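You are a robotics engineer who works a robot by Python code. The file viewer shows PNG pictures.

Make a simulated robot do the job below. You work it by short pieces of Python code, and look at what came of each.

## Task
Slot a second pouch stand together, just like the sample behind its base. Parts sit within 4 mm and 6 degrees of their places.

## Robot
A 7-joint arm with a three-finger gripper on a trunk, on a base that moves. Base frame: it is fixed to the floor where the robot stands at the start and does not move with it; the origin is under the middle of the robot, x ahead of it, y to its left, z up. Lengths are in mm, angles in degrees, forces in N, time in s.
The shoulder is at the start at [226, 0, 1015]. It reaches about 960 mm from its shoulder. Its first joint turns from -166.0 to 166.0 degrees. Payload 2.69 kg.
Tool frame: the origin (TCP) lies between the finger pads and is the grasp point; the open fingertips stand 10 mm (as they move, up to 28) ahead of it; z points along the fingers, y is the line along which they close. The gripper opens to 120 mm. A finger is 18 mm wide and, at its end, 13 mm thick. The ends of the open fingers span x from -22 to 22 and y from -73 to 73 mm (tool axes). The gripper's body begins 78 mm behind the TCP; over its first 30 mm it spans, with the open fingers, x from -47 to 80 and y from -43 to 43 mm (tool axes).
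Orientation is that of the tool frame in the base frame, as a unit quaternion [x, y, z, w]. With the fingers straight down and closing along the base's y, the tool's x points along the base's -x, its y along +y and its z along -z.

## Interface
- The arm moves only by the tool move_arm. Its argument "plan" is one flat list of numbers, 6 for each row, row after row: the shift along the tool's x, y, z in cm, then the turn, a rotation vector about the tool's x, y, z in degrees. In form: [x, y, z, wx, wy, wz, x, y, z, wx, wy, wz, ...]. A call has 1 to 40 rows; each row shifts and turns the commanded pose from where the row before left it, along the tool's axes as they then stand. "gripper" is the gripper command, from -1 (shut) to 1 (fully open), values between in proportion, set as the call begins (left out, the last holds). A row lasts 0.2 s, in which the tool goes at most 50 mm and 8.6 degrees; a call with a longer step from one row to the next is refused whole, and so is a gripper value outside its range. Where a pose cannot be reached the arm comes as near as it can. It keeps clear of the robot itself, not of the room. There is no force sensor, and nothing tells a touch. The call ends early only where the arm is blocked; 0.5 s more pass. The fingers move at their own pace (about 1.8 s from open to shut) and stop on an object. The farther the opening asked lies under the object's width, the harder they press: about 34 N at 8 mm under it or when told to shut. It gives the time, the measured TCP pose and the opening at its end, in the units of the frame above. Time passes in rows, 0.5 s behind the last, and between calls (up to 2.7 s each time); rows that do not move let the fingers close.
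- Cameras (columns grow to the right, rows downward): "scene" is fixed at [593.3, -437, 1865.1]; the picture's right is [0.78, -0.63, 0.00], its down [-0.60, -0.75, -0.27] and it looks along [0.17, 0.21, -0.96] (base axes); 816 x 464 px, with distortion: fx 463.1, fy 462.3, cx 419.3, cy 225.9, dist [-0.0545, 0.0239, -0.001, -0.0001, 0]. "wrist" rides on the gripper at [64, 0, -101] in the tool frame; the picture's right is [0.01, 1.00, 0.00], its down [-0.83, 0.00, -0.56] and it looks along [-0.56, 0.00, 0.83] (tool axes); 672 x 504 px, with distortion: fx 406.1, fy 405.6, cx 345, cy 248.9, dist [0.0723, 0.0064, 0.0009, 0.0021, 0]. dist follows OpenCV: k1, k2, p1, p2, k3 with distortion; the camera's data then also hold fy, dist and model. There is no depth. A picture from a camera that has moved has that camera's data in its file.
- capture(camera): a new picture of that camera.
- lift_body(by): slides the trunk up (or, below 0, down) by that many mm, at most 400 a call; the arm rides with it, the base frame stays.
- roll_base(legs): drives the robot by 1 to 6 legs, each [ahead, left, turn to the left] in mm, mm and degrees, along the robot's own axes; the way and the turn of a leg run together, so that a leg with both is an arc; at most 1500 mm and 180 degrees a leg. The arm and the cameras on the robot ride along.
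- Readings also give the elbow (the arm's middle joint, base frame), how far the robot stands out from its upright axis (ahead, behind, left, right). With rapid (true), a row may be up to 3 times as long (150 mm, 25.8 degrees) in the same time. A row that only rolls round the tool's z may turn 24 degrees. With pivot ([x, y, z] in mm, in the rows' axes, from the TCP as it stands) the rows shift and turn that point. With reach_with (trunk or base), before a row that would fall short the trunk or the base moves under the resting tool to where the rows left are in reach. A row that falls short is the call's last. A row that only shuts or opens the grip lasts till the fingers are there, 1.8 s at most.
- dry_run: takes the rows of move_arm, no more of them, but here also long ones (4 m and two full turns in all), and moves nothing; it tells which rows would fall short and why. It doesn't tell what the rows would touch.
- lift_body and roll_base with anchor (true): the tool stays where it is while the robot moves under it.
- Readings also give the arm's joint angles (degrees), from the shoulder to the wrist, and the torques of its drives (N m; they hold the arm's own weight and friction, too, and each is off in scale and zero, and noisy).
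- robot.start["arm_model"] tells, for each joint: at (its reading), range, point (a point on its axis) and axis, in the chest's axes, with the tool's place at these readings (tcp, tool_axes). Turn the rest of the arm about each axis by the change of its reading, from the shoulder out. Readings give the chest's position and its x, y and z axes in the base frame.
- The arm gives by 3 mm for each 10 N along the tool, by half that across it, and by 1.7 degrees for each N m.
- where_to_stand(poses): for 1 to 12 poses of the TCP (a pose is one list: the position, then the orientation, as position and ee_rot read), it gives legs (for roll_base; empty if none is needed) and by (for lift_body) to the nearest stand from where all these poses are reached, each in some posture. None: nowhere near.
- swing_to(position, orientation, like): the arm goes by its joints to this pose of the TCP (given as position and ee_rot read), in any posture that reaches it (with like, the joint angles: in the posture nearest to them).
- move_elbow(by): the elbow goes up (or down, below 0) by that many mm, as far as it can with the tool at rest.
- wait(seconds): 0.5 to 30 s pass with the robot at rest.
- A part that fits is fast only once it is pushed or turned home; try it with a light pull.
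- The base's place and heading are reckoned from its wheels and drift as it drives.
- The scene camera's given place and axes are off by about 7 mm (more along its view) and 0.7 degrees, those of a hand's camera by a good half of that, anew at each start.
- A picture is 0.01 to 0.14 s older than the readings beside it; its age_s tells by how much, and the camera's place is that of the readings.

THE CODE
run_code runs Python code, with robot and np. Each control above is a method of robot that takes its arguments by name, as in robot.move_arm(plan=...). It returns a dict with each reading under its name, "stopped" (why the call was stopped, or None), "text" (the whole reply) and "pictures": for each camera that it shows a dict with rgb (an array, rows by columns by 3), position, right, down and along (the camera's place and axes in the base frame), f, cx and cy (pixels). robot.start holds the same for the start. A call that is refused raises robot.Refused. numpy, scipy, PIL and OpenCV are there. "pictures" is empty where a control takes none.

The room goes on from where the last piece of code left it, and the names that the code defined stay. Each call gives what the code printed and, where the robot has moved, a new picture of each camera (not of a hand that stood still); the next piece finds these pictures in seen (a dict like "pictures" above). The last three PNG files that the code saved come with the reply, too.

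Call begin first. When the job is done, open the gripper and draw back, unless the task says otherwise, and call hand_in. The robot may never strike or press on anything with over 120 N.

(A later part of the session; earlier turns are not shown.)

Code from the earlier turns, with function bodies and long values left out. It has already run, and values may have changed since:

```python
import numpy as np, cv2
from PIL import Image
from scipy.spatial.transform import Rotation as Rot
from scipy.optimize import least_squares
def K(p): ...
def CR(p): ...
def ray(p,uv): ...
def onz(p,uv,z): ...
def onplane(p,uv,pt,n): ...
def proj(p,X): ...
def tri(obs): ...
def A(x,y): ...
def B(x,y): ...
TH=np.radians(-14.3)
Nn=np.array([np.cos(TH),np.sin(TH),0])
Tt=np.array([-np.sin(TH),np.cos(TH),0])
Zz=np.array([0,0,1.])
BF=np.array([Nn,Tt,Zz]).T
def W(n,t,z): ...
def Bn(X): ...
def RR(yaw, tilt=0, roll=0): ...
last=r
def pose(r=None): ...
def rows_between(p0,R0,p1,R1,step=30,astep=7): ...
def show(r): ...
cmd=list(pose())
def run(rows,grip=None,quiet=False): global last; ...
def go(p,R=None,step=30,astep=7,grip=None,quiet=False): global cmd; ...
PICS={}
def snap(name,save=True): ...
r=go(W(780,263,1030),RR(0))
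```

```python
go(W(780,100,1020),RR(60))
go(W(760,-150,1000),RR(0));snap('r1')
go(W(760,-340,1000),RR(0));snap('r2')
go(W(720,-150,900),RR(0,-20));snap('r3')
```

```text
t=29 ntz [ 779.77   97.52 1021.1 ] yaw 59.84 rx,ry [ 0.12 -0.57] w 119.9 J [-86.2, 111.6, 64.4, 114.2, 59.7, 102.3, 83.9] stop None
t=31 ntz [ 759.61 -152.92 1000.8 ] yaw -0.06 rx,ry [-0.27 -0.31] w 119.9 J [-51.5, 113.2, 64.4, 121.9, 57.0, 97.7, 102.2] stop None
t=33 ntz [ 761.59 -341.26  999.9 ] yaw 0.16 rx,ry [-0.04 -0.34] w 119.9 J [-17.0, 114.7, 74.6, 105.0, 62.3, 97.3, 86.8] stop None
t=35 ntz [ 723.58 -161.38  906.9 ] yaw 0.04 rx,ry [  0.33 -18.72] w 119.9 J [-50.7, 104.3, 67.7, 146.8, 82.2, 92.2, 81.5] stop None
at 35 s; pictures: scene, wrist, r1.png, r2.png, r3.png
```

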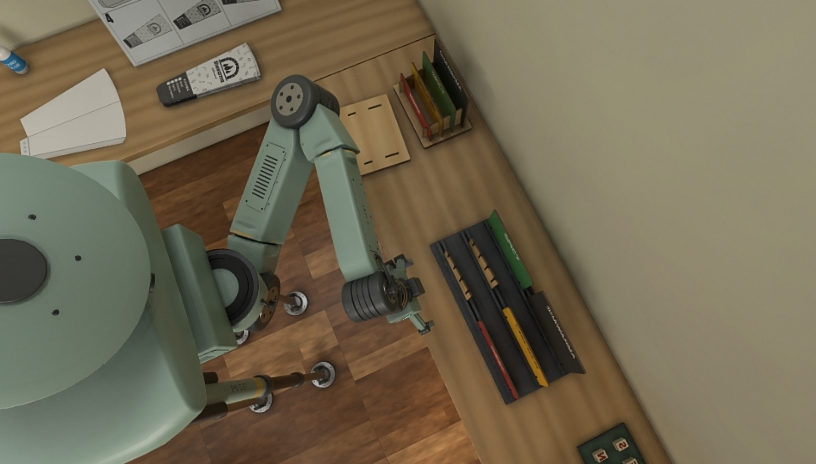

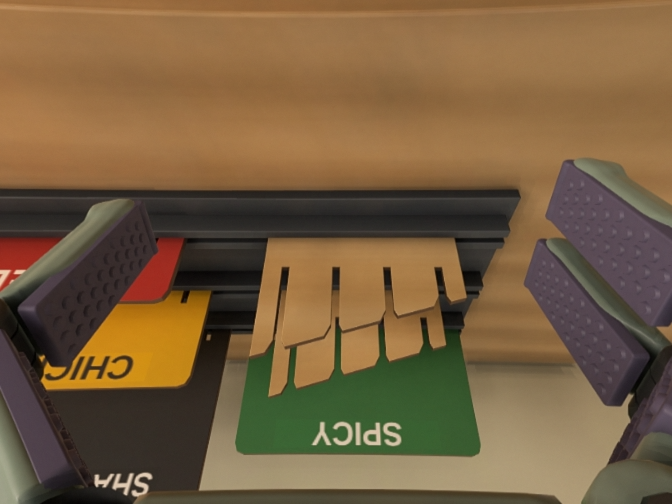

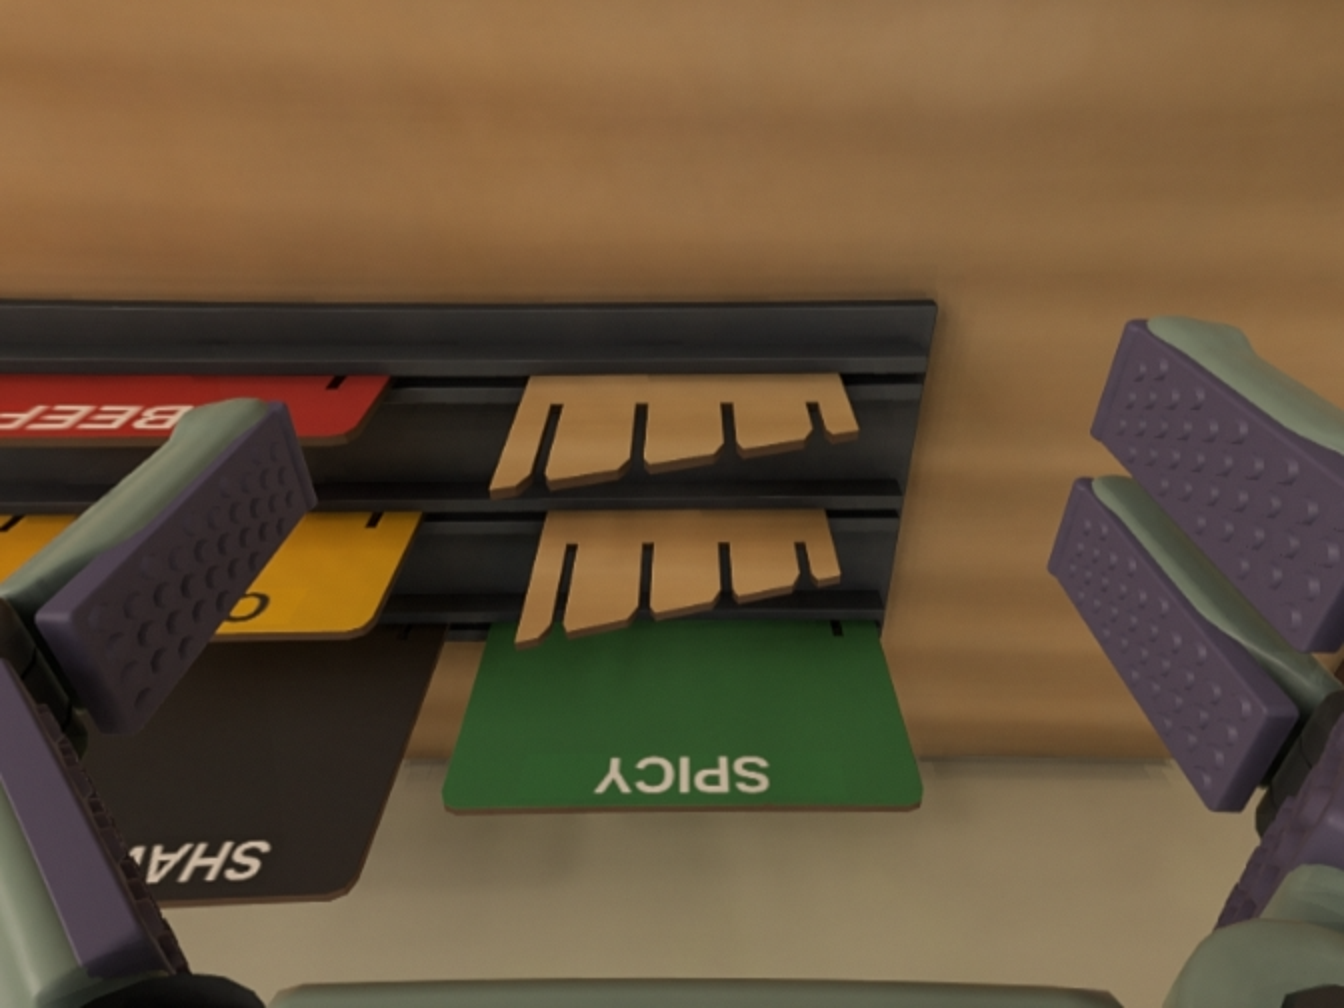

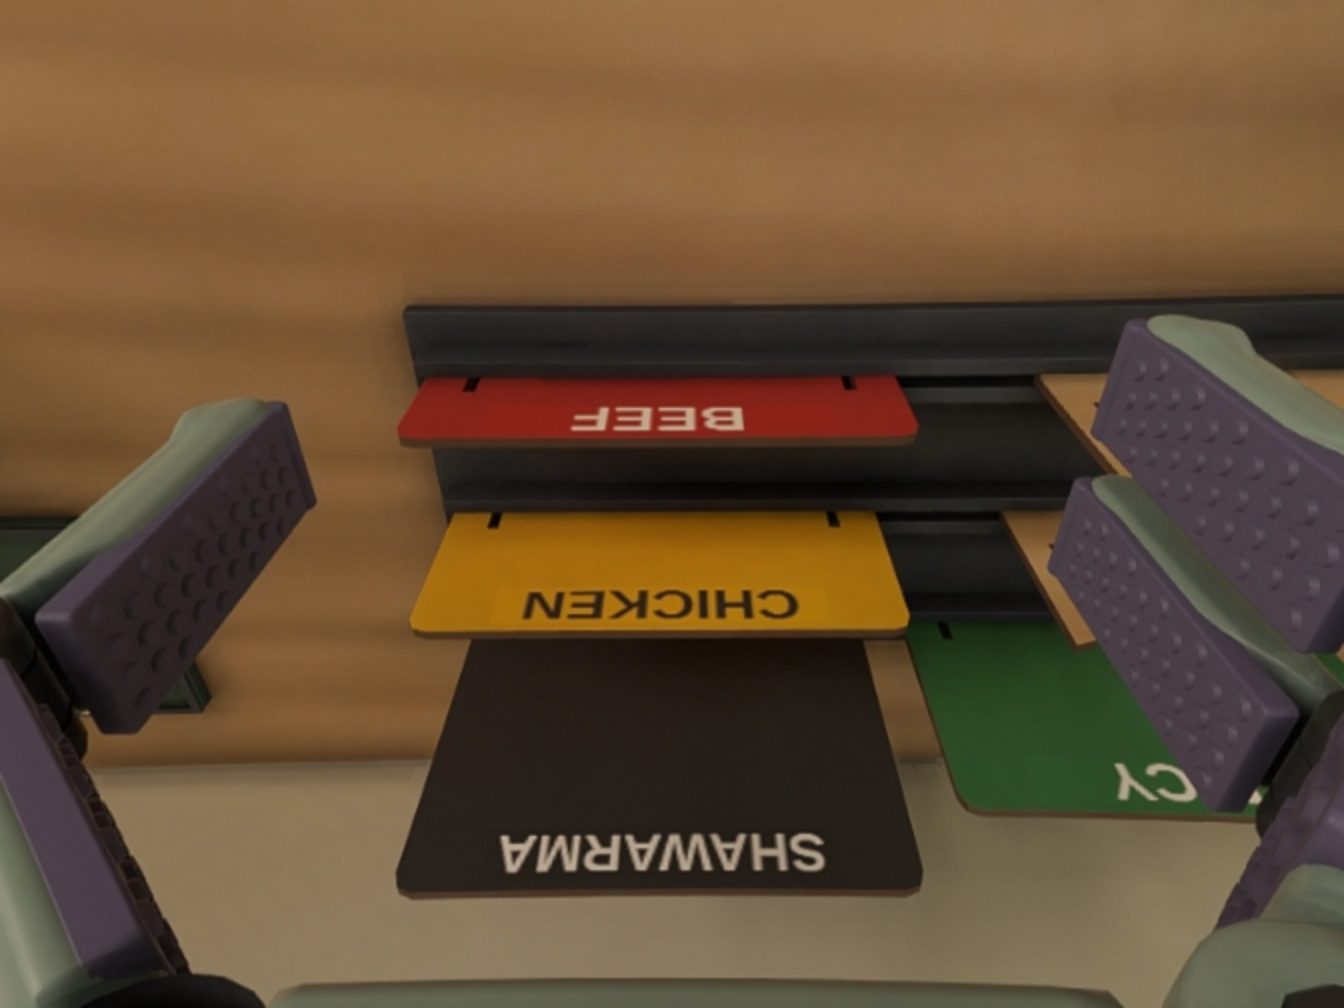

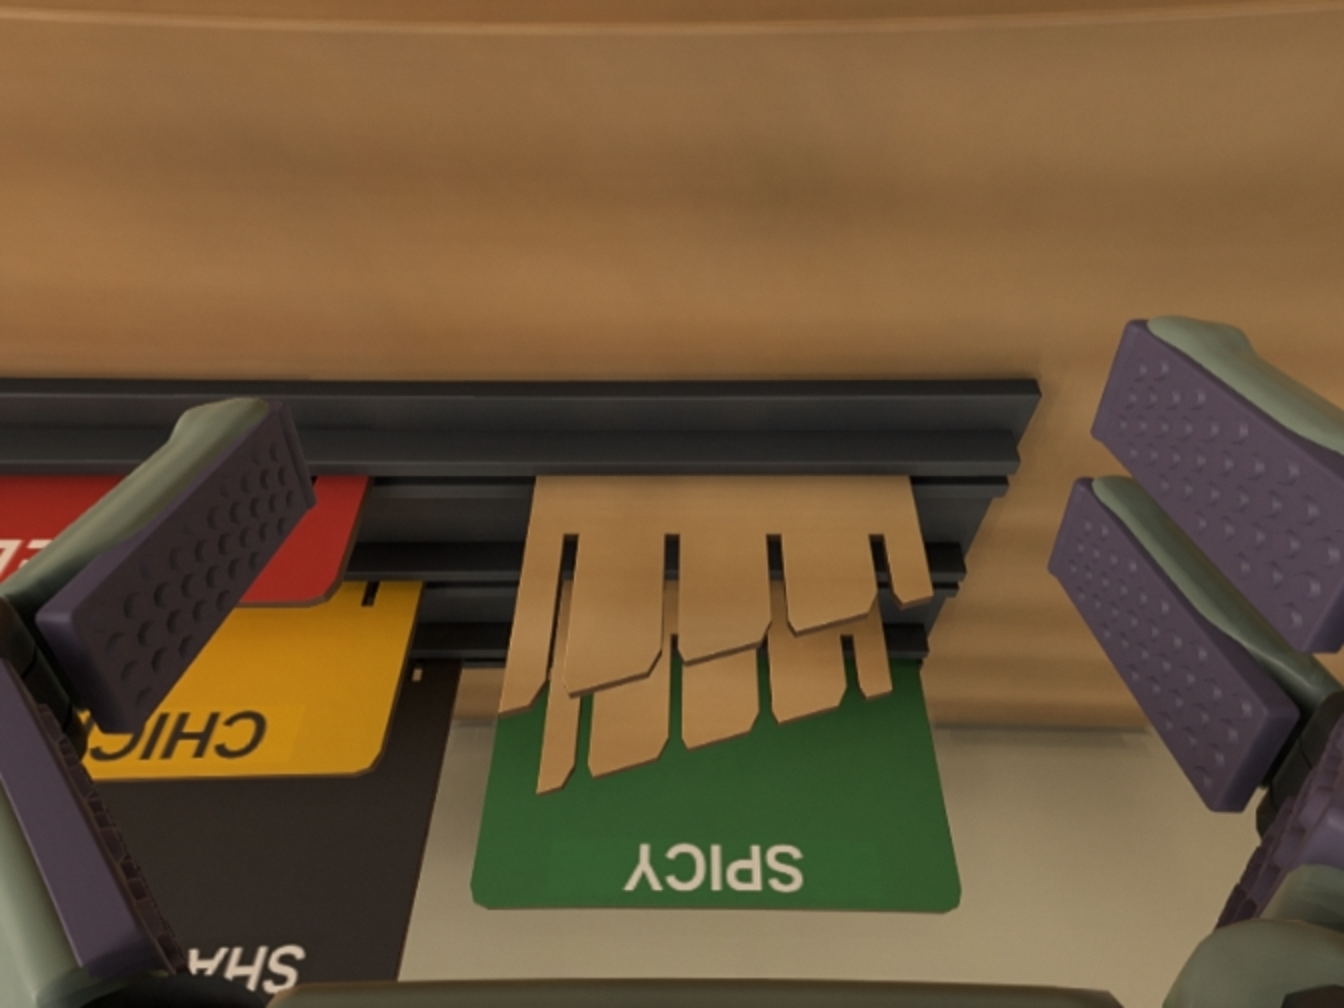

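```python
print(last['text'])
cmd=list(pose())
go(W(770,-150,930),RR(0,0));snap('r4',0)
go(W(770,-340,930),RR(0,0));snap('r5',0)
go(W(770,-340,1000),RR(45,0))
go(W(840,-260,1000),RR(90,0));snap('r6')
go(W(840,-430,1000),RR(90,0));snap('r7')
```

```text
clock: 35.4
position: [661.3, -335.1, 906.9]
ee_rot: [0.122, 0.979, -0.023, 0.161]
width: 119.9
joint angles: [-50.7, 104.3, 67.7, 146.8, 82.2, 92.2, 81.5]
joint torques: [0.22, 10.03, -8.11, -2.47, 0.38, 0.23, 0.05]
elbow: [701.6, 27.9, 1114.8]
out of reach, approached as far as the arm can: row 8 (row 8: joint 4 at its end (1 is at the shoulder); short by 14.0 mm and 1.0 degrees)
joints allow a turn about the tool's z of: [90.0, -250.0]
trunk travel left (down, up): [-592.0, 21.0]
robot x, y, heading: [182.8, -98.8, -14.0]
stands out: [545.0, 306.0, 312.0, 306.0]
chest position: [307.1, -128.2, 1014.2]
chest axes: [[0.9695, -0.245, 0.0], [0.245, 0.9695, -0.0001], [0.0, 0.0001, 1.0]]
t=36 ntz [ 771.8  -152.59  929.1 ] yaw -0.18 rx,ry [-0.21  0.14] w 119.9 J [-48.3, 101.7, 70.2, 126.2, 68.7, 98.7, 98.8] stop None
t=38 ntz [ 770.81 -342.63  928.3 ] yaw -0.06 rx,ry [-0.58 -0.04] w 119.9 J [-16.3, 107.1, 79.6, 108.8, 70.4, 94.6, 85.4] stop None
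t=40 ntz [ 770.65 -343.6  1000.  ] yaw 44.93 rx,ry [-0.41 -0.23] w 119.9 J [-16.4, 114.9, 75.6, 102.7, 62.1, 97.7, 43.8] stop None
t=42 ntz [ 840.29 -262.58  999.5 ] yaw 89.92 rx,ry [-0.08 -0.64] w 119.9 J [-28.0, 114.7, 76.9, 100.3, 63.2, 97.9, 13.1] stop None
t=44 ntz [ 840.8  -430.98  997.9 ] yaw 89.92 rx,ry [-0.01 -0.73] w 119.9 J [1.2, 115.0, 87.0, 77.5, 66.1, 98.7, 9.2] stop None
at 44 s; pictures: scene, wrist, r6.png, r7.png
```

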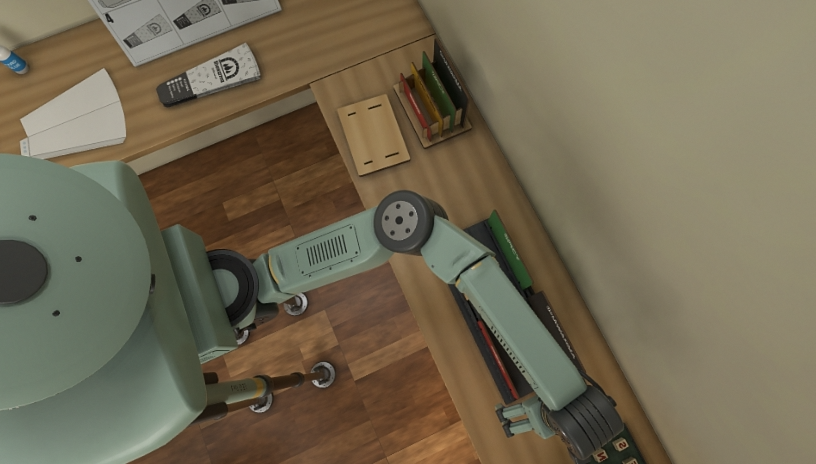

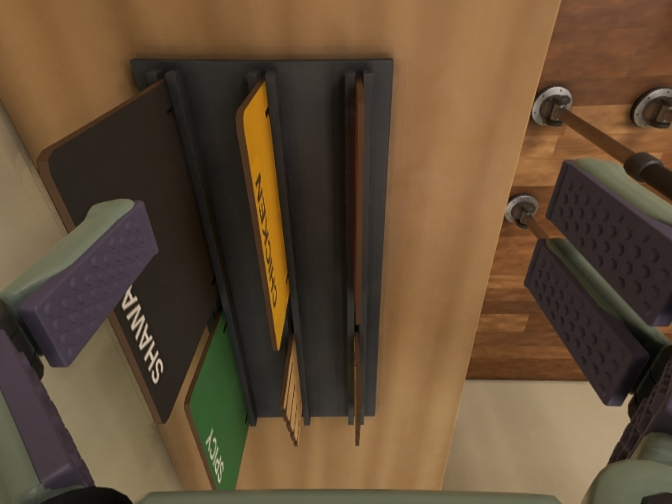

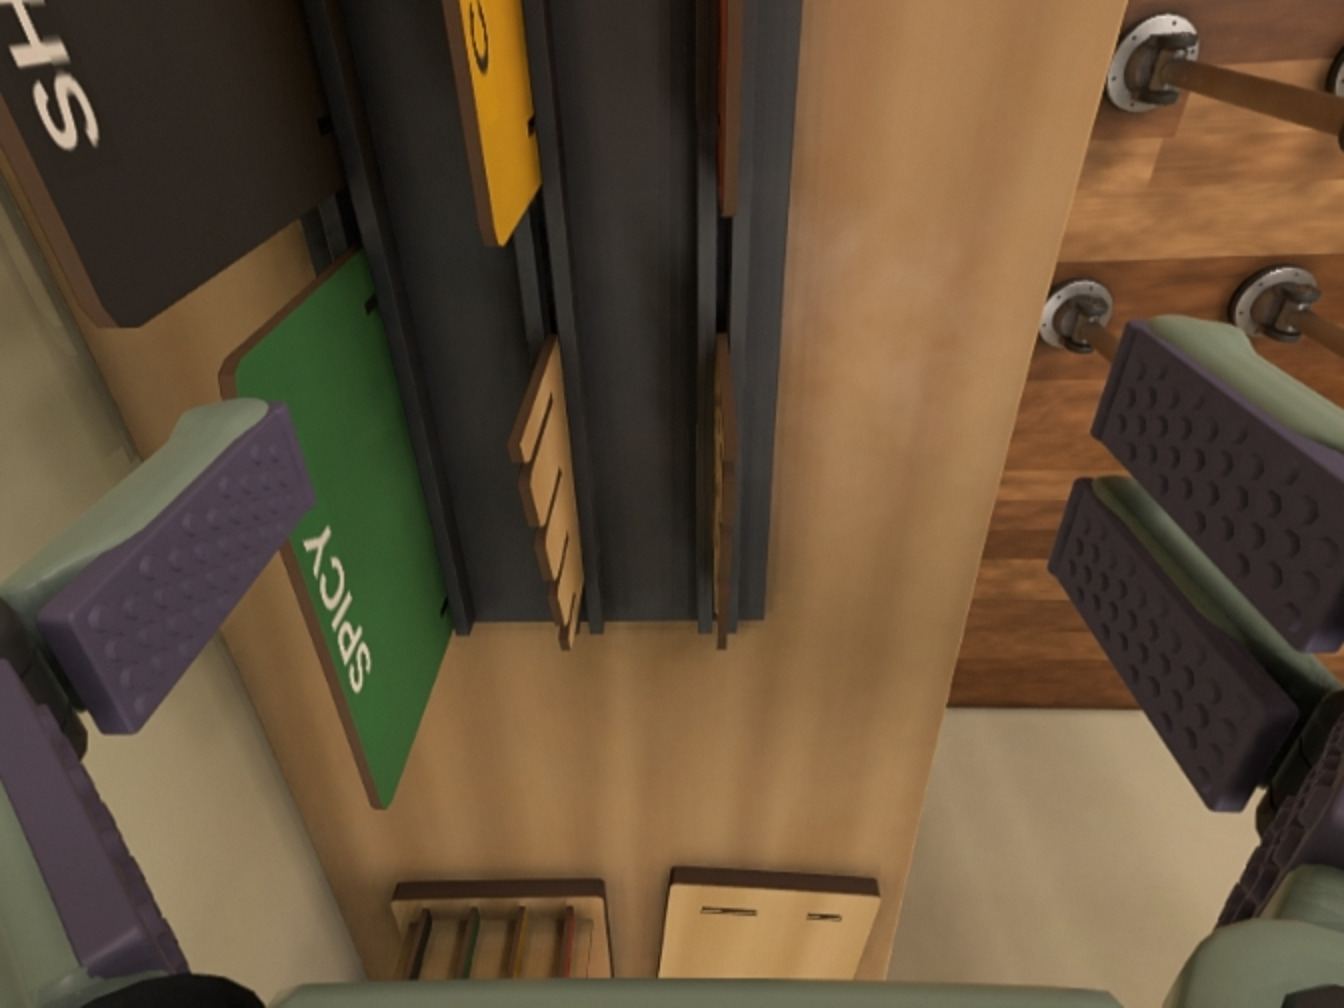

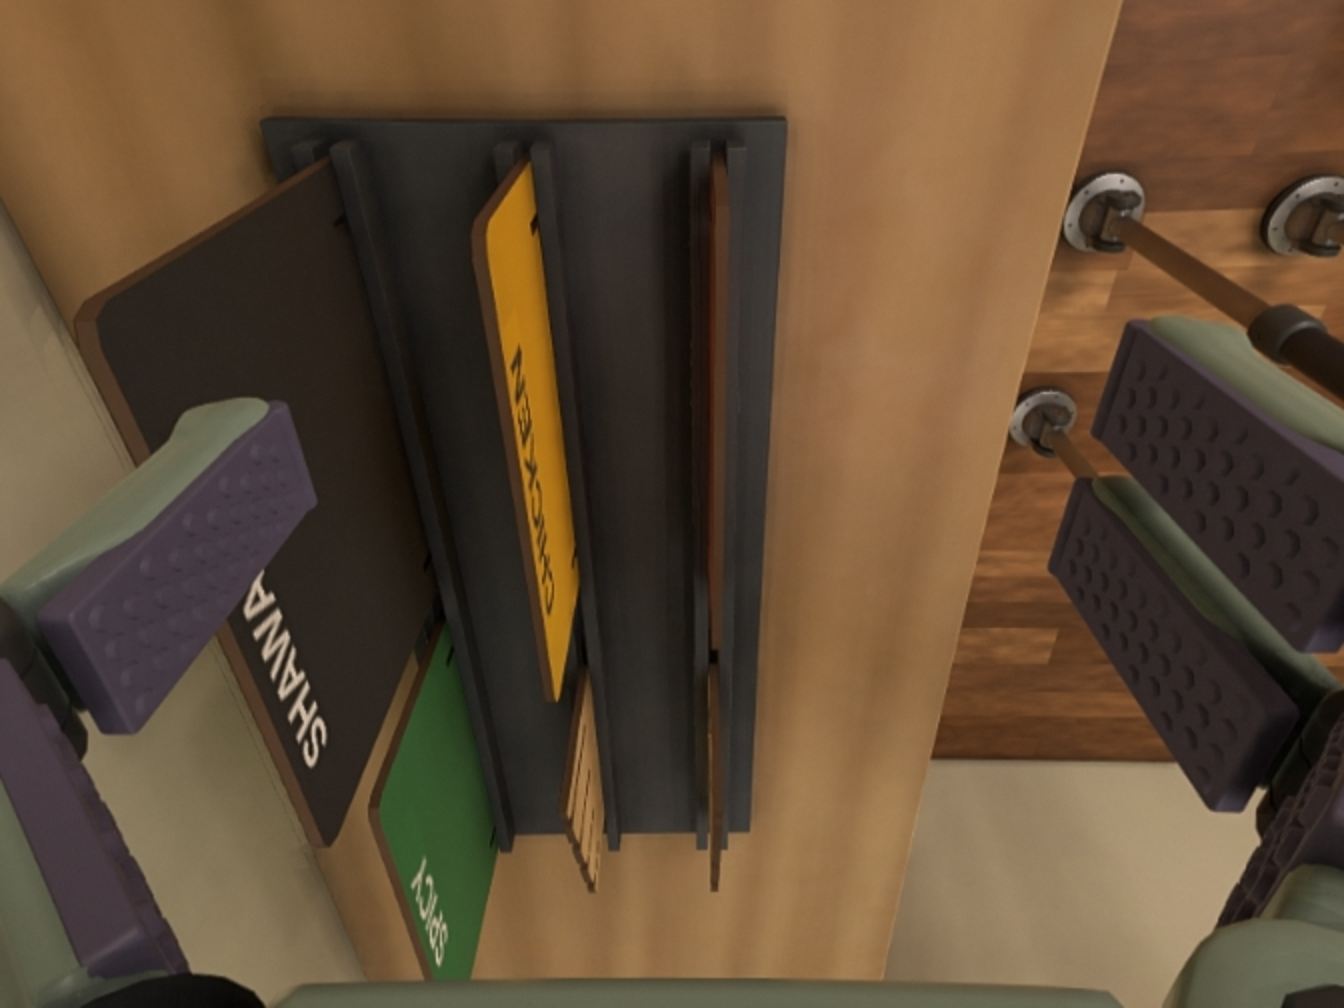

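```python
def crop(p,x0,y0,x1,y1,sc,name=None,gain=1.0,pts=None,lines=None):
    im=p['rgb'][y0:y1,x0:x1]
    im=np.clip(255*(im/255.)**(1/gain),0,255).astype(np.uint8)
    im=cv2.resize(im,None,fx=sc,fy=sc,interpolation=cv2.INTER_CUBIC)
    f=lambda q:(int(round(((q[0]-x0+.5)*sc-.5)*16)),int(round(((q[1]-y0+.5)*sc-.5)*16)))
    if lines is not None:
        for L in lines:
            for a,b in zip(L[:-1],L[1:]): cv2.line(im,f(a),f(b),(0,255,255),1,cv2.LINE_AA,4)
    if pts is not None:
        for q in pts: cv2.circle(im,f(q),24,(255,0,255),-1,cv2.LINE_AA,4)
    if name: Image.fromarray(im).save(name)
    return im
crop(PICS['v12'],220,50,440,110,6,'a.png')
Image.fromarray(np.hstack([cv2.resize(PICS[k]['rgb'],None,fx=1,fy=1) for k in('v9','v10')])).save('b.png')
crop(PICS['r4'],200,100,520,400,4,'c.png')
```

```text
at 44 s; pictures: a.png, b.png, c.png
```

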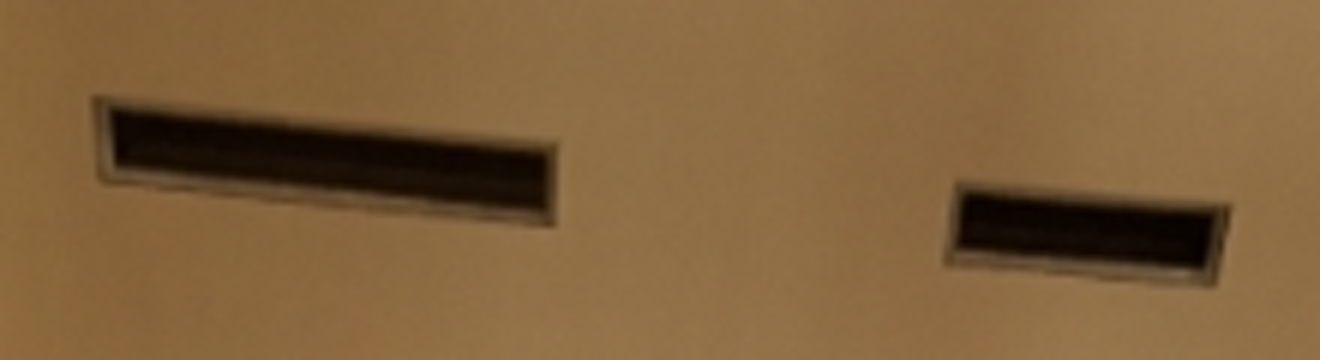

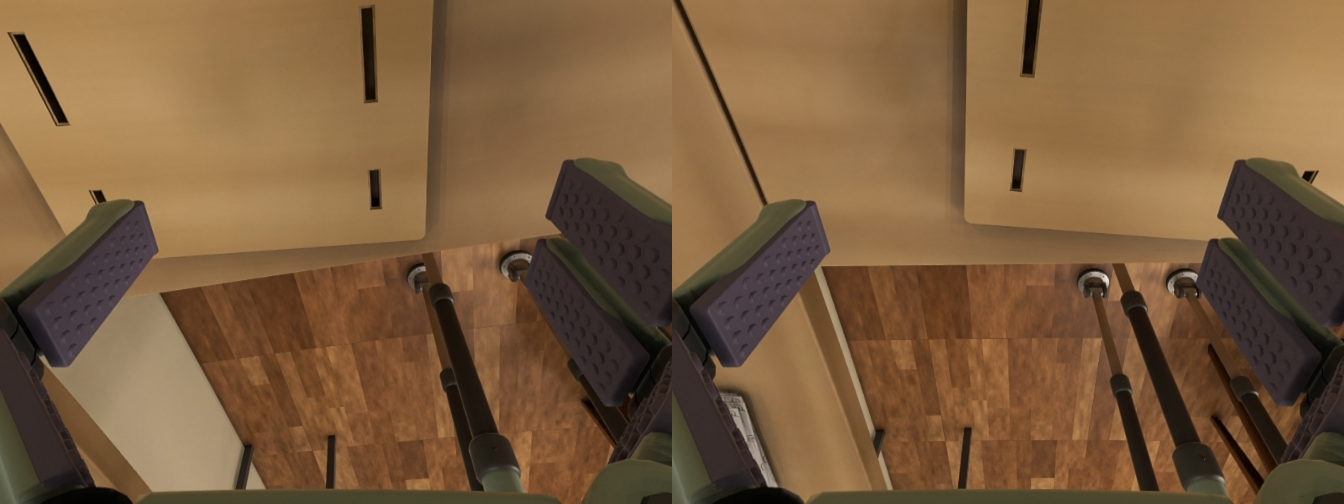

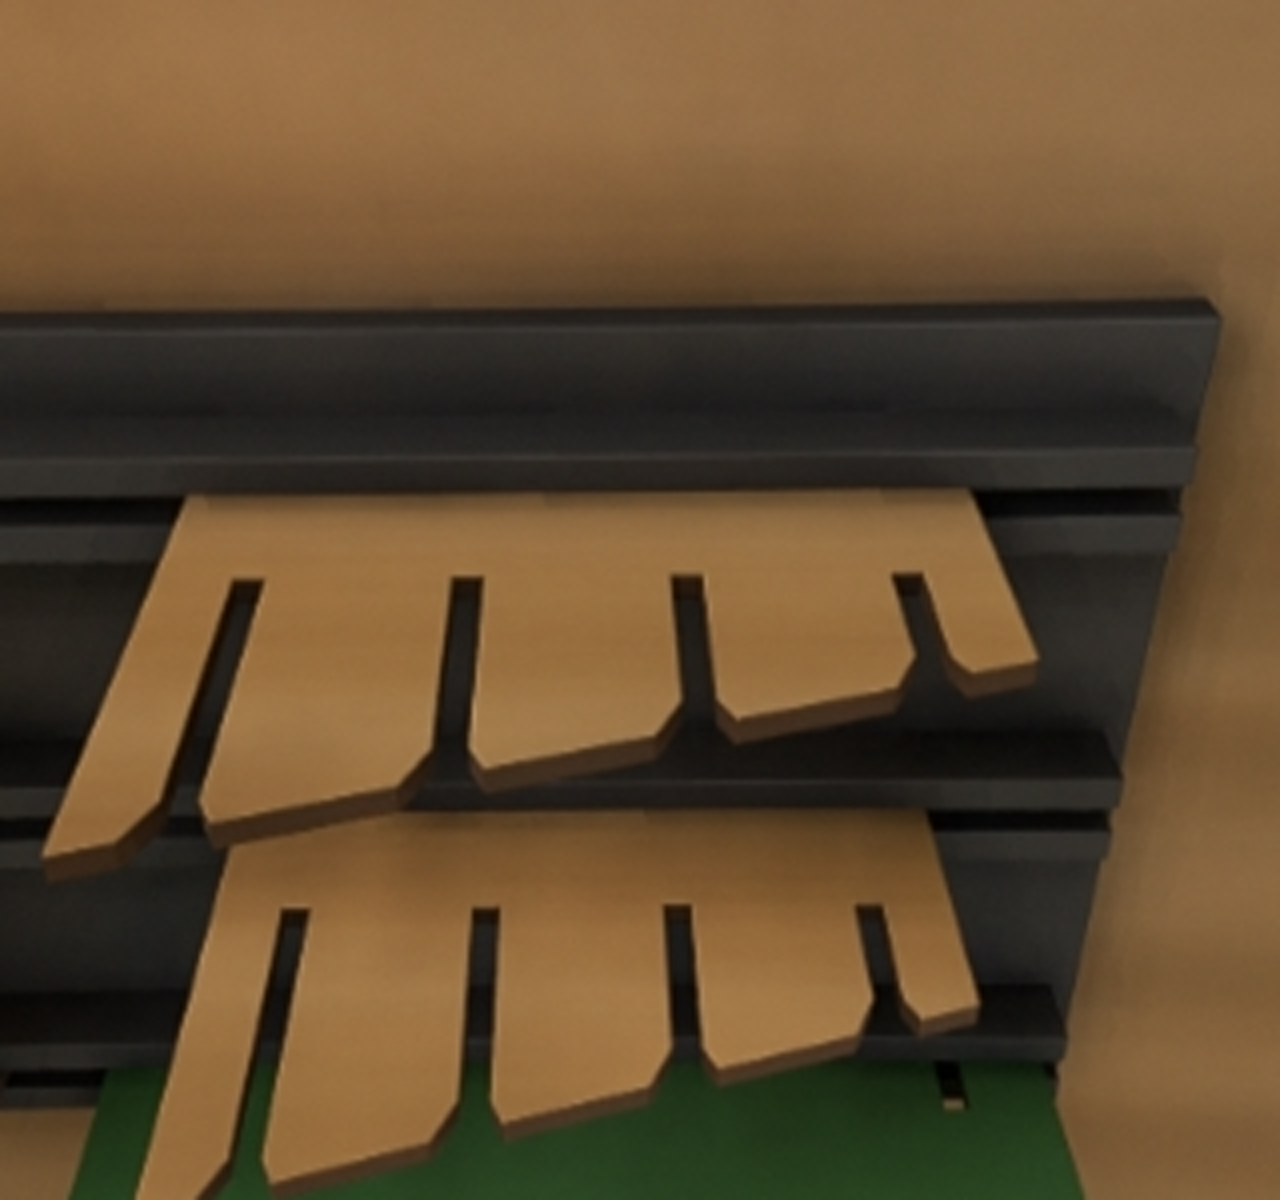

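```python
# nominal hand-eye
Ts=[];Rs=[]
for k,p in PICS.items():
    Ts.append(p['R'].T@(p['position']-p['tcp']));Rs.append(Rot.from_matrix(p['R'].T@CR(p)))
Tc0=np.mean(Ts,0);Rc0=Rot.concatenate(Rs).mean().as_matrix()
print(Tc0,np.std(Ts,0),np.round(Rc0,4).tolist())
# refine tool pose from camera data (more digits)
def toolpose(p):
    R=CR(p)@Rc0.T; return np.array(p['tcp']),R
slots0=[]
for a in [(549,154),(803,178),(554,602),(734,611)]:
    slots0.append(onz(PICS['v12'],(a[0]/2-.25,a[1]/2-.25),814))
slots0=np.array(slots0);print(Bn(slots0))
from scipy import ndimage as ndi
def gray(p): return p['rgb'].astype(np.float32)@np.array([.45,.4,.15],np.float32)
OBS=[]
for k in ['v%d'%i for i in range(1,16)]:
    p=PICS[k];g=gray(p)
    bg=cv2.medianBlur(g.astype(np.uint8),31).astype(float)
    m=(g<0.5*bg)&(bg>70)
    lab,nl=ndi.label(m)
    cs=ndi.center_of_mass(m,lab,range(1,nl+1));ar=ndi.sum(m,lab,range(1,nl+1));sl=ndi.find_objects(lab)
    out=[]
    for j,q in enumerate(proj(p,slots0)):
        best=None
        for c,a,s_ in zip(cs,ar,sl):
            d=np.hypot(c[1]-q[0],c[0]-q[1])
            if a>15 and d<16 and s_[0].start>0 and s_[1].start>0 and s_[1].stop<671 and (best is None or d<best[0]): best=(d,c,a)
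        if best: OBS.append((k,j,np.array([best[1][1],best[1][0]])));out.append((j,np.round(np.array(best[1])[::-1]-q,1).tolist(),int(best[2])))
    print(k,out)
```

```text
[  64.63   -0.16 -102.35] [0.62 0.67 0.81] [[0.0049, -0.8313, -0.5558], [1.0, 0.004, 0.0029], [-0.0002, -0.5558, 0.8313]]
[[816.14 184.28 814.  ]
 [755.18 189.56 814.  ]
 [828.21 324.98 814.  ]
 [767.49 328.77 814.  ]]
v1 [(0, [-0.6, -0.6], 237), (1, [-0.6, 2.3], 238), (2, [-3.5, -0.5], 228), (3, [-2.5, 1.6], 198)]
v2 [(0, [-0.5, -2.1], 226), (1, [-0.6, -1.1], 213), (2, [-2.0, -2.0], 174), (3, [-0.5, -1.2], 155)]
v3 [(0, [1.1, -1.9], 272), (1, [-0.2, -1.7], 217), (2, [0.3, -2.8], 131), (3, [1.0, -2.1], 97)]
v4 [(0, [-0.5, -2.7], 353), (1, [-1.0, -3.1], 203), (2, [-0.2, -3.9], 135), (3, [-0.2, -3.2], 73)]
v5 [(0, [-0.0, -1.8], 199), (1, [-2.6, -1.9], 100), (2, [-0.2, -2.6], 102), (3, [-1.0, -1.6], 50)]
v6 [(0, [2.0, -0.9], 293), (1, [1.6, -1.4], 126), (2, [2.7, -1.7], 143), (3, [1.9, -0.4], 67)]
v7 [(0, [1.4, 1.5], 247), (1, [1.3, 1.6], 100), (2, [4.6, 1.4], 287), (3, [2.3, 2.1], 106)]
v8 [(0, [1.5, 1.5], 691), (1, [1.5, 1.5], 243), (2, [5.8, 1.1], 734), (3, [2.4, 1.8], 250)]
v9 [(0, [4.2, -1.5], 995), (1, [3.8, -0.6], 349), (2, [0.9, -6.7], 34), (3, [1.4, -12.9], 95)]
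v10 [(3, [3.0, 0.4], 367)]
v11 [(1, [1.1, 0.8], 406), (2, [4.3, -1.6], 430), (3, [2.6, 0.0], 172)]
v12 [(0, [0.8, -0.6], 741), (1, [-0.2, -0.6], 437), (2, [-0.6, -2.6], 231), (3, [0.0, -0.8], 131)]
v13 [(0, [3.8, -0.8], 636), (1, [2.4, 0.8], 540), (2, [-0.1, -1.8], 268), (3, [1.6, -0.8], 204)]
v14 [(1, [1.0, 0.0], 417), (2, [0.5, -0.7], 156), (3, [1.3, 0.5], 90)]
v15 [(0, [1.6, 1.0], 381), (1, [0.6, 0.7], 238), (2, [1.1, -1.5], 257), (3, [1.1, 0.2], 147)]
at 44 s; pictures: none, as the robot has not moved
```

```python
KW=K(PICS['v1']);DW=np.array(PICS['v1']['dist'],float)
def projc(Xc):
    x=Xc[:,0]/Xc[:,2];y=Xc[:,1]/Xc[:,2];r2=x*x+y*y
    k1,k2,p1,p2,k3=DW;d=1+k1*r2+k2*r2*r2
    return np.stack([KW[0,0]*(x*d+2*p1*x*y+p2*(r2+2*x*x))+KW[0,2],KW[1,1]*(y*d+p1*(r2+2*y*y)+2*p2*x*y)+KW[1,2]],1)
def T4(R,t):
    T=np.eye(4);T[:3,:3]=R;T[:3,3]=t;return T
def dT(x): return T4(Rot.from_rotvec(np.radians(x[3:6])).as_matrix(),x[:3])
def ap(T,X): return np.asarray(X,float)@T[:3,:3].T+T[:3,3]
inv=np.linalg.inv
def vec(T): return np.r_[T[:3,3],Rot.from_matrix(T[:3,:3]).as_rotvec(degrees=True)]
def Tcam(p): return T4(CR(p),p['position'])
# first: point bundle with hand-eye correction
OB=[o for o in OBS if not(o[0]=='v9' and o[1]>=2) and not(o[0]=='v14' and o[1]==1)]
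def res(x):
    X=x[6:].reshape(4,3);out=[]
    for k,j,uv in OB:
        T=Tcam(PICS[k])@dT(x[:6]);out.append(projc(ap(inv(T),X[j:j+1]))[0]-uv)
    return np.concatenate(out)
f=least_squares(res,np.r_[np.zeros(6),slots0.ravel()],loss='soft_l1')
print(f.x[:6],Bn(f.x[6:].reshape(4,3)),np.sqrt(np.mean(f.fun**2)))
for o,e in zip(OB,f.fun.reshape(-1,2)): print(o[0],o[1],e,end='; ')
HE=dT(f.x[:6]);SL=f.x[6:].reshape(4,3)
def cam(p):
    q=dict(p);T=Tcam(p)@HE;q['position']=T[:3,3];q['right'],q['down'],q['along']=T[:3,:3].T;return q
q=cam(PICS['v15'])
print()
print([Bn(onz(q,uv,SL[:,2].mean()+1)) for uv in [(230,121),(441,140),(405,409),(223,396)]])
```

```text
[-1.25 -2.4   0.86 -0.05  0.16  0.07] [[816.06 182.99 808.63]
 [755.03 188.37 809.1 ]
 [828.27 323.41 809.4 ]
 [767.07 328.22 810.1 ]] 0.9922348572629924
v1 0 [0.34 0.75]; v1 1 [ 0.38 -1.14]; v1 2 [1.12 0.89]; v1 3 [ 1.39 -0.79]; v2 0 [0.41 1.33]; v2 1 [0.52 1.24]; v2 2 [-0.02  1.32]; v2 3 [-0.25  1.1 ]; v3 0 [-1.18  0.62]; v3 1 [-0.31  1.02]; v3 2 [-1.61  0.98]; v3 3 [-1.39  1.25]; v4 0 [1.53 1.1 ]; v4 1 [1.18 1.78]; v4 2 [0.73 1.58]; v4 3 [0.8 2.2]; v5 0 [-0.5  -0.63]; v5 1 [ 1.42 -0.26]; v5 2 [-0.04 -0.1 ]; v5 3 [0.77 0.13]; v6 0 [-0.5 -0.2]; v6 1 [-0.72  0.16]; v6 2 [-0.68  0.04]; v6 3 [-0.64 -0.08]; v7 0 [-0.57 -1.46]; v7 1 [-0.45 -2.01]; v7 2 [-1.24 -0.91]; v7 3 [-0.67 -1.37]; v8 0 [-0.63 -0.19]; v8 1 [-0.24 -1.64]; v8 2 [0.38 0.85]; v8 3 [ 0.71 -0.27]; v9 0 [0.09 3.42]; v9 1 [-0.59  0.41]; v10 3 [-0.6   1.37]; v11 1 [ 0.54 -0.96]; v11 2 [0.08 0.21]; v11 3 [0.04 0.  ]; v12 0 [ 1.64 -0.79]; v12 1 [ 1.12 -0.47]; v12 2 [ 1.84 -0.3 ]; v12 3 [ 1.22 -0.33]; v13 0 [-1.59 -0.27]; v13 1 [-1.05 -0.54]; v13 2 [-0.65 -0.41]; v13 3 [-1.3  -0.04]; v14 2 [ 0.17 -2.23]; v14 3 [-0.21 -1.93]; v15 0 [ 0.09 -0.27]; v15 1 [-0.17 -0.01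]; v15 2 [ 0.27 -0.44]; v15 3 [ 0.06 -0.54]; 
[array([852.28, 154.33, 810.31]), array([720.51, 165.5 , 810.31]), array([736.53, 357.63, 810.31]), array([869.61, 346.49, 810.31])]
at 44 s; pictures: none, as the robot has not moved
```

```python
def samp(g,uv): return ndi.map_coordinates(g,[uv[...,1],uv[...,0]],order=3,mode='nearest',prefilter=False)
def prep(p,w=(.45,.4,.15)):
    g=p['rgb'].astype(np.float64)@np.array(w);return ndi.spline_filter(g,3)
def find_edges(g,uv,nrm,sign,rad=3,minG=4):
    # sign: +1 if intensity rises along nrm, -1 falls, 0 either
    ss=np.arange(-rad-1,rad+1.01,0.25)
    tg=np.stack([-nrm[:,1],nrm[:,0]],1)
    prof=0
    for a in(-1,0,1):
        prof=prof+samp(g,uv[:,None,:]+a*tg[:,None,:]+ss[None,:,None]*nrm[:,None,:])/3
    gr=ndi.gaussian_filter1d(prof,1.5,axis=1,order=1)*4
    gr=np.where(sign[:,None]==0,np.abs(gr),gr*sign[:,None])
    gi=gr[:,4:-4];i=gi.argmax(1)+4;ii=np.arange(len(i))
    a,b,c=gr[ii,i-1],gr[ii,i],gr[ii,i+1]
    den=a-2*b+c
    off=np.where(den<-1e-6,0.5*(a-c)/np.minimum(den,-1e-6),0)
    ok=(b>minG)&(i>4)&(i<len(ss)-5)&(uv[:,0]>rad+2)&(uv[:,0]<669-rad)&(uv[:,1]>rad+2)&(uv[:,1]<488-rad)
    return uv+(ss[i]+off*.25)[:,None]*nrm,ok,b
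def fingermask(p):
    im=p['rgb'].astype(float);r_,g_,b_=im[...,0],im[...,1],im[...,2]
    m=((b_>0.8*r_)&(r_+g_+b_>100))|(g_>r_*0.97)&(g_>50)|((r_>2.2*g_)&(r_>60))
    m=ndi.binary_opening(m,iterations=2)
    return ndi.binary_dilation(m,iterations=6)
def seg(a,b,n,m=0.0):
    a=np.array(a,float);b=np.array(b,float);L=np.linalg.norm(b-a);s_=np.linspace(m/L,1-m/L,n)
    return a+s_[:,None]*(b-a)
def base_model(sp):
    Lu,Lv,u0,u1,u2,u3,vs,w,d=sp
    P=[];N=[];S=[];kind=[]
    def add(a,b,n,nv,sg,m,kd):
        P.append(seg(a,b,n,m));N.append(np.tile(nv,(n,1)));S.append(np.full(n,sg));kind.append(np.full(n,kd))
    for sg in(1,-1):
        add((sg*Lu/2,-Lv/2,0),(sg*Lu/2,Lv/2,0),40,(sg,0,0),-1,8,0)
        add((-Lu/2,sg*Lv/2,0),(Lu/2,sg*Lv/2,0),30,(0,sg,0),-1,8,0)
        for (a,b,n) in((u0,u1,7),(u2,u3,12)):
            for s2 in(1,-1): add((a,sg*vs+s2*w/2,-d),(b,sg*vs+s2*w/2,-d),n,(0,s2,0),1,2,1)
            add((a,sg*vs-w/2,-d),(a,sg*vs+w/2,-d),2,(-1,0,0),1,1.7,1);add((b,sg*vs-w/2,-d),(b,sg*vs+w/2,-d),2,(1,0,0),1,1.7,1)
    return np.vstack(P),np.vstack(N).astype(float),np.concatenate(S),np.concatenate(kind)
def img_normals(Tco,P,N,Tn=None):
    if Tn is None: Tn=np.cross(N,[0,0,1.])
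    uv=projc(ap(Tco,P));tg=projc(ap(Tco,P+0.2*Tn))-uv;tg/=np.linalg.norm(tg,axis=1)[:,None]+1e-12
    n=np.stack([-tg[:,1],tg[:,0]],1);sg=np.sign(np.sum((projc(ap(Tco,P+0.2*N))-uv)*n,1))
    return uv,n*sg[:,None]
def meas_base(p,Tco,sp,rad):
    P,N,S,kd=base_model(sp)
    if 'g' not in p: p['g']=prep(p);p['fm']=fingermask(p)
    uv,n=img_normals(Tco,P,N)
    e,ok,b=find_edges(p['g'],uv,n,S,rad,3)
    c=inv(Tco)[:3,3];v=c-P
    ok&=~((kd==1)&(np.sum(v*N,1)>0.75*v[:,2]))
    ok&=~((kd==1)&(b<10))
    ok&=ap(Tco,P)[:,2]>30
    ui=np.clip(uv.round().astype(int),0,[671,503]);ok&=~p['fm'][ui[:,1],ui[:,0]]
    return e,n,ok
cs=np.array([[852.28,154.33],[720.51,165.5],[736.53,357.63],[869.61,346.49]]).mean(0)
TB=T4(Rot.from_euler('z',-14.3-4.9,degrees=True).as_matrix(),W(cs[0],cs[1],810.3))
print(ap(inv(TB),SL))
sp=np.array([132.5,192.8,-43.5,-24,10,44,70.4,4.6,1.2])
VK=['v%d'%i for i in range(1,16)]
TCO={}
for k in VK:
    T=inv(Tcam(PICS[k])@HE)@TB
    for rad in(5,3,2):
        e,n,ok=meas_base(PICS[k],T,sp,rad);P=base_model(sp)[0]
        f=least_squares(lambda x:np.r_[np.sum((projc(ap(dT(x)@T,P))-e)*n,1)[ok],x[:3]*0.2,x[3:]*0.5],np.zeros(6),loss='soft_l1',f_scale=0.5)
        T=dT(f.x)@T
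    TCO[k]=T
for it in range(3):
    M={k:meas_base(PICS[k],TCO[k],sp,2) for k in VK}
    def res(x):
        s_=sp+np.r_[x[:6],0,x[6:8]];P=base_model(s_)[0];out=[]
        for i,k in enumerate(VK):
            e,n,ok=M[k];out.append(np.sum((projc(ap(dT(x[8+6*i:14+6*i])@TCO[k],P[ok]))-e[ok])*n[ok],1))
        return np.concatenate(out)
    f=least_squares(res,np.zeros(8+6*len(VK)),loss='cauchy',f_scale=0.3)
    sp=sp+np.r_[f.x[:6],0,f.x[6:8]]
    for i,k in enumerate(VK): TCO[k]=dT(f.x[8+6*i:14+6*i])@TCO[k]
    print(sp,np.median(np.abs(f.fun)),len(f.fun))
```

```text
[[ 27.49 -70.91  -1.67]
 [-33.78 -70.76  -1.2 ]
 [ 27.66  70.04  -0.9 ]
 [-33.73  69.61  -0.2 ]]
[132.82 193.13 -44.49 -23.91   9.78  44.45  70.4    4.36   1.37] 0.07366463784466039 2898
[132.83 193.13 -44.52 -23.92   9.77  44.45  70.4    4.36   1.39] 0.07232930917337027 2921
[132.83 193.13 -44.52 -23.92   9.77  44.45  70.4    4.36   1.39] 0.0721618933865548 2923
at 44 s; pictures: none, as the robot has not moved
```

```python
TC0=T4(Rc0,[64,0,-101])
def src(p,mode):
    if mode=='cam': return Tcam(p)@inv(TC0)
    if mode=='tcp': return T4(p['R'],p['tcp'])
    if mode=='cmd': return T4(p['cmd'][1],p['cmd'][0])
sol={}
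for mode in('cam','tcp','cmd'):
    def res(x):
        out=[]
        for k in VK:
            T=TCO[k].copy();T[:3,3]*=1+x[12]
            Tt_=TB@dT(x[6:12])@inv(T)@inv(TC0@dT(x[:6]))
            e=vec(inv(Tt_)@src(PICS[k],mode));out.append(np.r_[e[:3],e[3:]*3])
        return np.concatenate(out)
    f=least_squares(res,np.zeros(13));sol[mode]=f.x
    E=f.fun.reshape(-1,6)/[1,1,1,3,3,3]
    print(mode,'cam pos in tool',(TC0@dT(f.x[:6]))[:3,3],f.x[3:6],'base',f.x[6:12],'scale %.4f'%(1+f.x[12]),'rms',E.std(0))
    print(E)
```

```text
cam cam pos in tool [  65.25   -0.17 -101.59] [ 0.08 -0.04  0.  ] base [ 0.35 -0.81  2.43  0.03 -0.07  0.02] scale 0.9982 rms [0.52 0.47 0.71 0.1  0.11 0.09]
[[-0.25 -0.61  1.47 -0.05 -0.09  0.06]
 [ 0.67  0.51 -0.63  0.07  0.13  0.1 ]
 [ 0.83 -0.31  0.33 -0.17 -0.06 -0.27]
 [ 0.35 -0.2   0.84  0.27  0.18 -0.04]
 [-0.26 -0.35 -0.24 -0.05  0.21  0.11]
 [ 0.9   0.24 -0.34 -0.01 -0.13  0.01]
 [-0.69  0.44  0.48  0.08 -0.15  0.05]
 [-0.1  -0.21 -1.04  0.06 -0.01 -0.01]
 [ 0.34  0.08  0.53 -0.09  0.07 -0.05]
 [ 0.37  0.51  0.85 -0.01  0.04 -0.06]
 [-0.7  -0.47  0.18 -0.14  0.01 -0.02]
 [-0.25 -0.8  -0.46 -0.07  0.02  0.09]
 [-0.4   0.94 -0.42  0.04 -0.01  0.03]
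 [-0.58  0.26 -0.79  0.07 -0.07 -0.01]
 [-0.23 -0.04 -0.75 -0.01 -0.12  0.02]]
tcp cam pos in tool [  65.51   -0.25 -102.75] [ 0.08 -0.02 -0.07] base [ 0.21 -0.63  2.67  0.03 -0.09  0.08] scale 0.9970 rms [0.51 0.54 0.66 0.11 0.11 0.1 ]
[[ 0.77  0.18  0.46 -0.05 -0.08  0.12]
 [-0.58 -0.2   0.56  0.   -0.04 -0.06]
 [ 0.01 -1.16 -0.18 -0.13 -0.15 -0.26]
 [ 0.48 -0.51  0.61  0.3   0.06 -0.06]
 [-0.24 -0.35 -1.33  0.01  0.21  0.12]
 [ 0.76  0.32  0.4  -0.06 -0.17  0.  ]
 [ 0.27  0.61  0.49  0.08 -0.1   0.03]
 [ 0.23 -0.01 -1.22  0.03  0.06  0.  ]
 [-0.4  -0.61 -0.48 -0.07 -0.07 -0.01]
 [-0.03 -0.09 -0.31  0.01  0.06 -0.04]
 [-0.96  0.4   0.85 -0.01  0.   -0.11]
 [ 0.76 -0.31  0.38 -0.19  0.09  0.09]
 [-0.21  0.99 -0.42  0.08  0.16 -0.01]
 [-0.46  0.69  0.6   0.09  0.11  0.16]
 [-0.38  0.05 -0.39 -0.09 -0.14  0.02]]
cmd cam pos in tool [  64.65    0.22 -101.14] [ 0.11 -0.21  0.25] base [-1.18  0.61  2.07  0.02  0.12 -0.26] scale 0.9909 rms [0.52 0.3  0.62 0.21 0.21 0.13]
[[ 0.69 -0.55  0.89 -0.3  -0.34  0.2 ]
 [ 0.27  0.28  0.94  0.29  0.47  0.02]
 [-0.35  0.05  0.23 -0.08  0.07  0.03]
 [-0.22 -0.18  0.56  0.32 -0.04  0.14]
 [ 0.57 -0.03 -0.55  0.19  0.09  0.06]
 [ 0.88 -0.12 -0.05 -0.19 -0.23  0.16]
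 [ 0.54  0.57  0.55  0.13 -0.21  0.11]
 [ 0.07 -0.13 -1.13 -0.03 -0.04 -0.04]
 [-0.25  0.49 -0.06 -0.22 -0.03 -0.06]
 [-0.45 -0.19 -0.85  0.21  0.27  0.04]
 [-0.85 -0.25  0.41 -0.29  0.16 -0.27]
 [-0.55  0.28 -0.22 -0.1  -0.11 -0.13]
 [-0.77  0.06  0.4   0.04 -0.13 -0.2 ]
 [ 0.16  0.1  -0.37 -0.23  0.27 -0.  ]
 [ 0.26 -0.37 -0.75  0.27 -0.2  -0.06]]
at 44 s; pictures: none, as the robot has not moved
```

```python
TCa=TC0@dT(sol['cam'][:6]);TCb=TC0@dT(sol['tcp'][:6])
TC=TCb@dT(vec(inv(TCb)@TCa)*np.array([.5,.5,0,.5,.5,.5]))
TC[:3,3]=[65.4,-0.2,-102.7]
SC=0.998
sp=sp*SC
for k in VK: TCO[k][:3,3]*=SC
def Tw(p):
    a=src(p,'cam')@TCa;b=src(p,'tcp')@TCb
    return a@dT(vec(inv(a)@b)*np.array([.5,.5,.5,.3,.3,.3]))
def avgT(Ts):
    return T4(Rot.from_matrix([T[:3,:3] for T in Ts]).mean().as_matrix(),np.mean([T[:3,3] for T in Ts],0))
TB=avgT([Tw(PICS[k])@TCO[k] for k in VK])
def fmt(T):
    v=vec(T4(BF.T,np.zeros(3))@T);return v
print(fmt(TB),sp)
yb=fmt(TB)[5];TB=T4(Rot.from_euler('z',yb-14.3,degrees=True).as_matrix(),TB[:3,3])
def cam(p,T=None):
    q=dict(p);T=Tw(p) if T is None else T;q['position']=T[:3,3];q['right'],q['down'],q['along']=T[:3,:3].T;return q
C4=lambda x,y:(200+(x+.5)/4-.5,100+(y+.5)/4-.5)
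D2=lambda x,y:((x+.5)/2-.5,(y+.5)/2-.5)
r1,r2,r3,r4,r5,r6,r7=[cam(PICS['r%d'%i]) for i in range(1,8)]
for nm,o in dict(tall=[(r4,C4(42,858)),(r1,D2(489,491)),(r3,D2(498,713))],low=[(r4,C4(1038,659)),(r1,D2(858,433)),(r3,D2(934,596))],
   tall2=[(r1,D2(515,643)),(r3,D2(537,792)),(r6,D2(521,459))],low2=[(r4,C4(979,1006)),(r1,D2(840,576)),(r3,D2(891,690)),(r6,D2(570,644))]).items():
    X,e=tri(o);print(nm,Bn(X),e)
crop(r5,170,100,500,490,3,'a.png',1.4)
crop(PICS['v5'],170,190,370,430,5,'b.png',1.3)
```

```text
[794.94 255.31 812.74   0.02  -0.08  -4.87] [132.56 192.74 -44.43 -23.88   9.75  44.36  70.26   4.35   1.39]
tall [ 828.67 -212.04  898.98] [1.4, 1.5, 0.8]
low [827.43 -94.94 864.04] [1.6, 2.2, 1.7]
tall2 [ 888.04 -209.8   901.66] [2.6, 3.3, 3.8]
low2 [889.02 -94.94 864.05] [1.9, 1.7, 1.3, 2.4]
at 44 s; pictures: a.png, b.png
```

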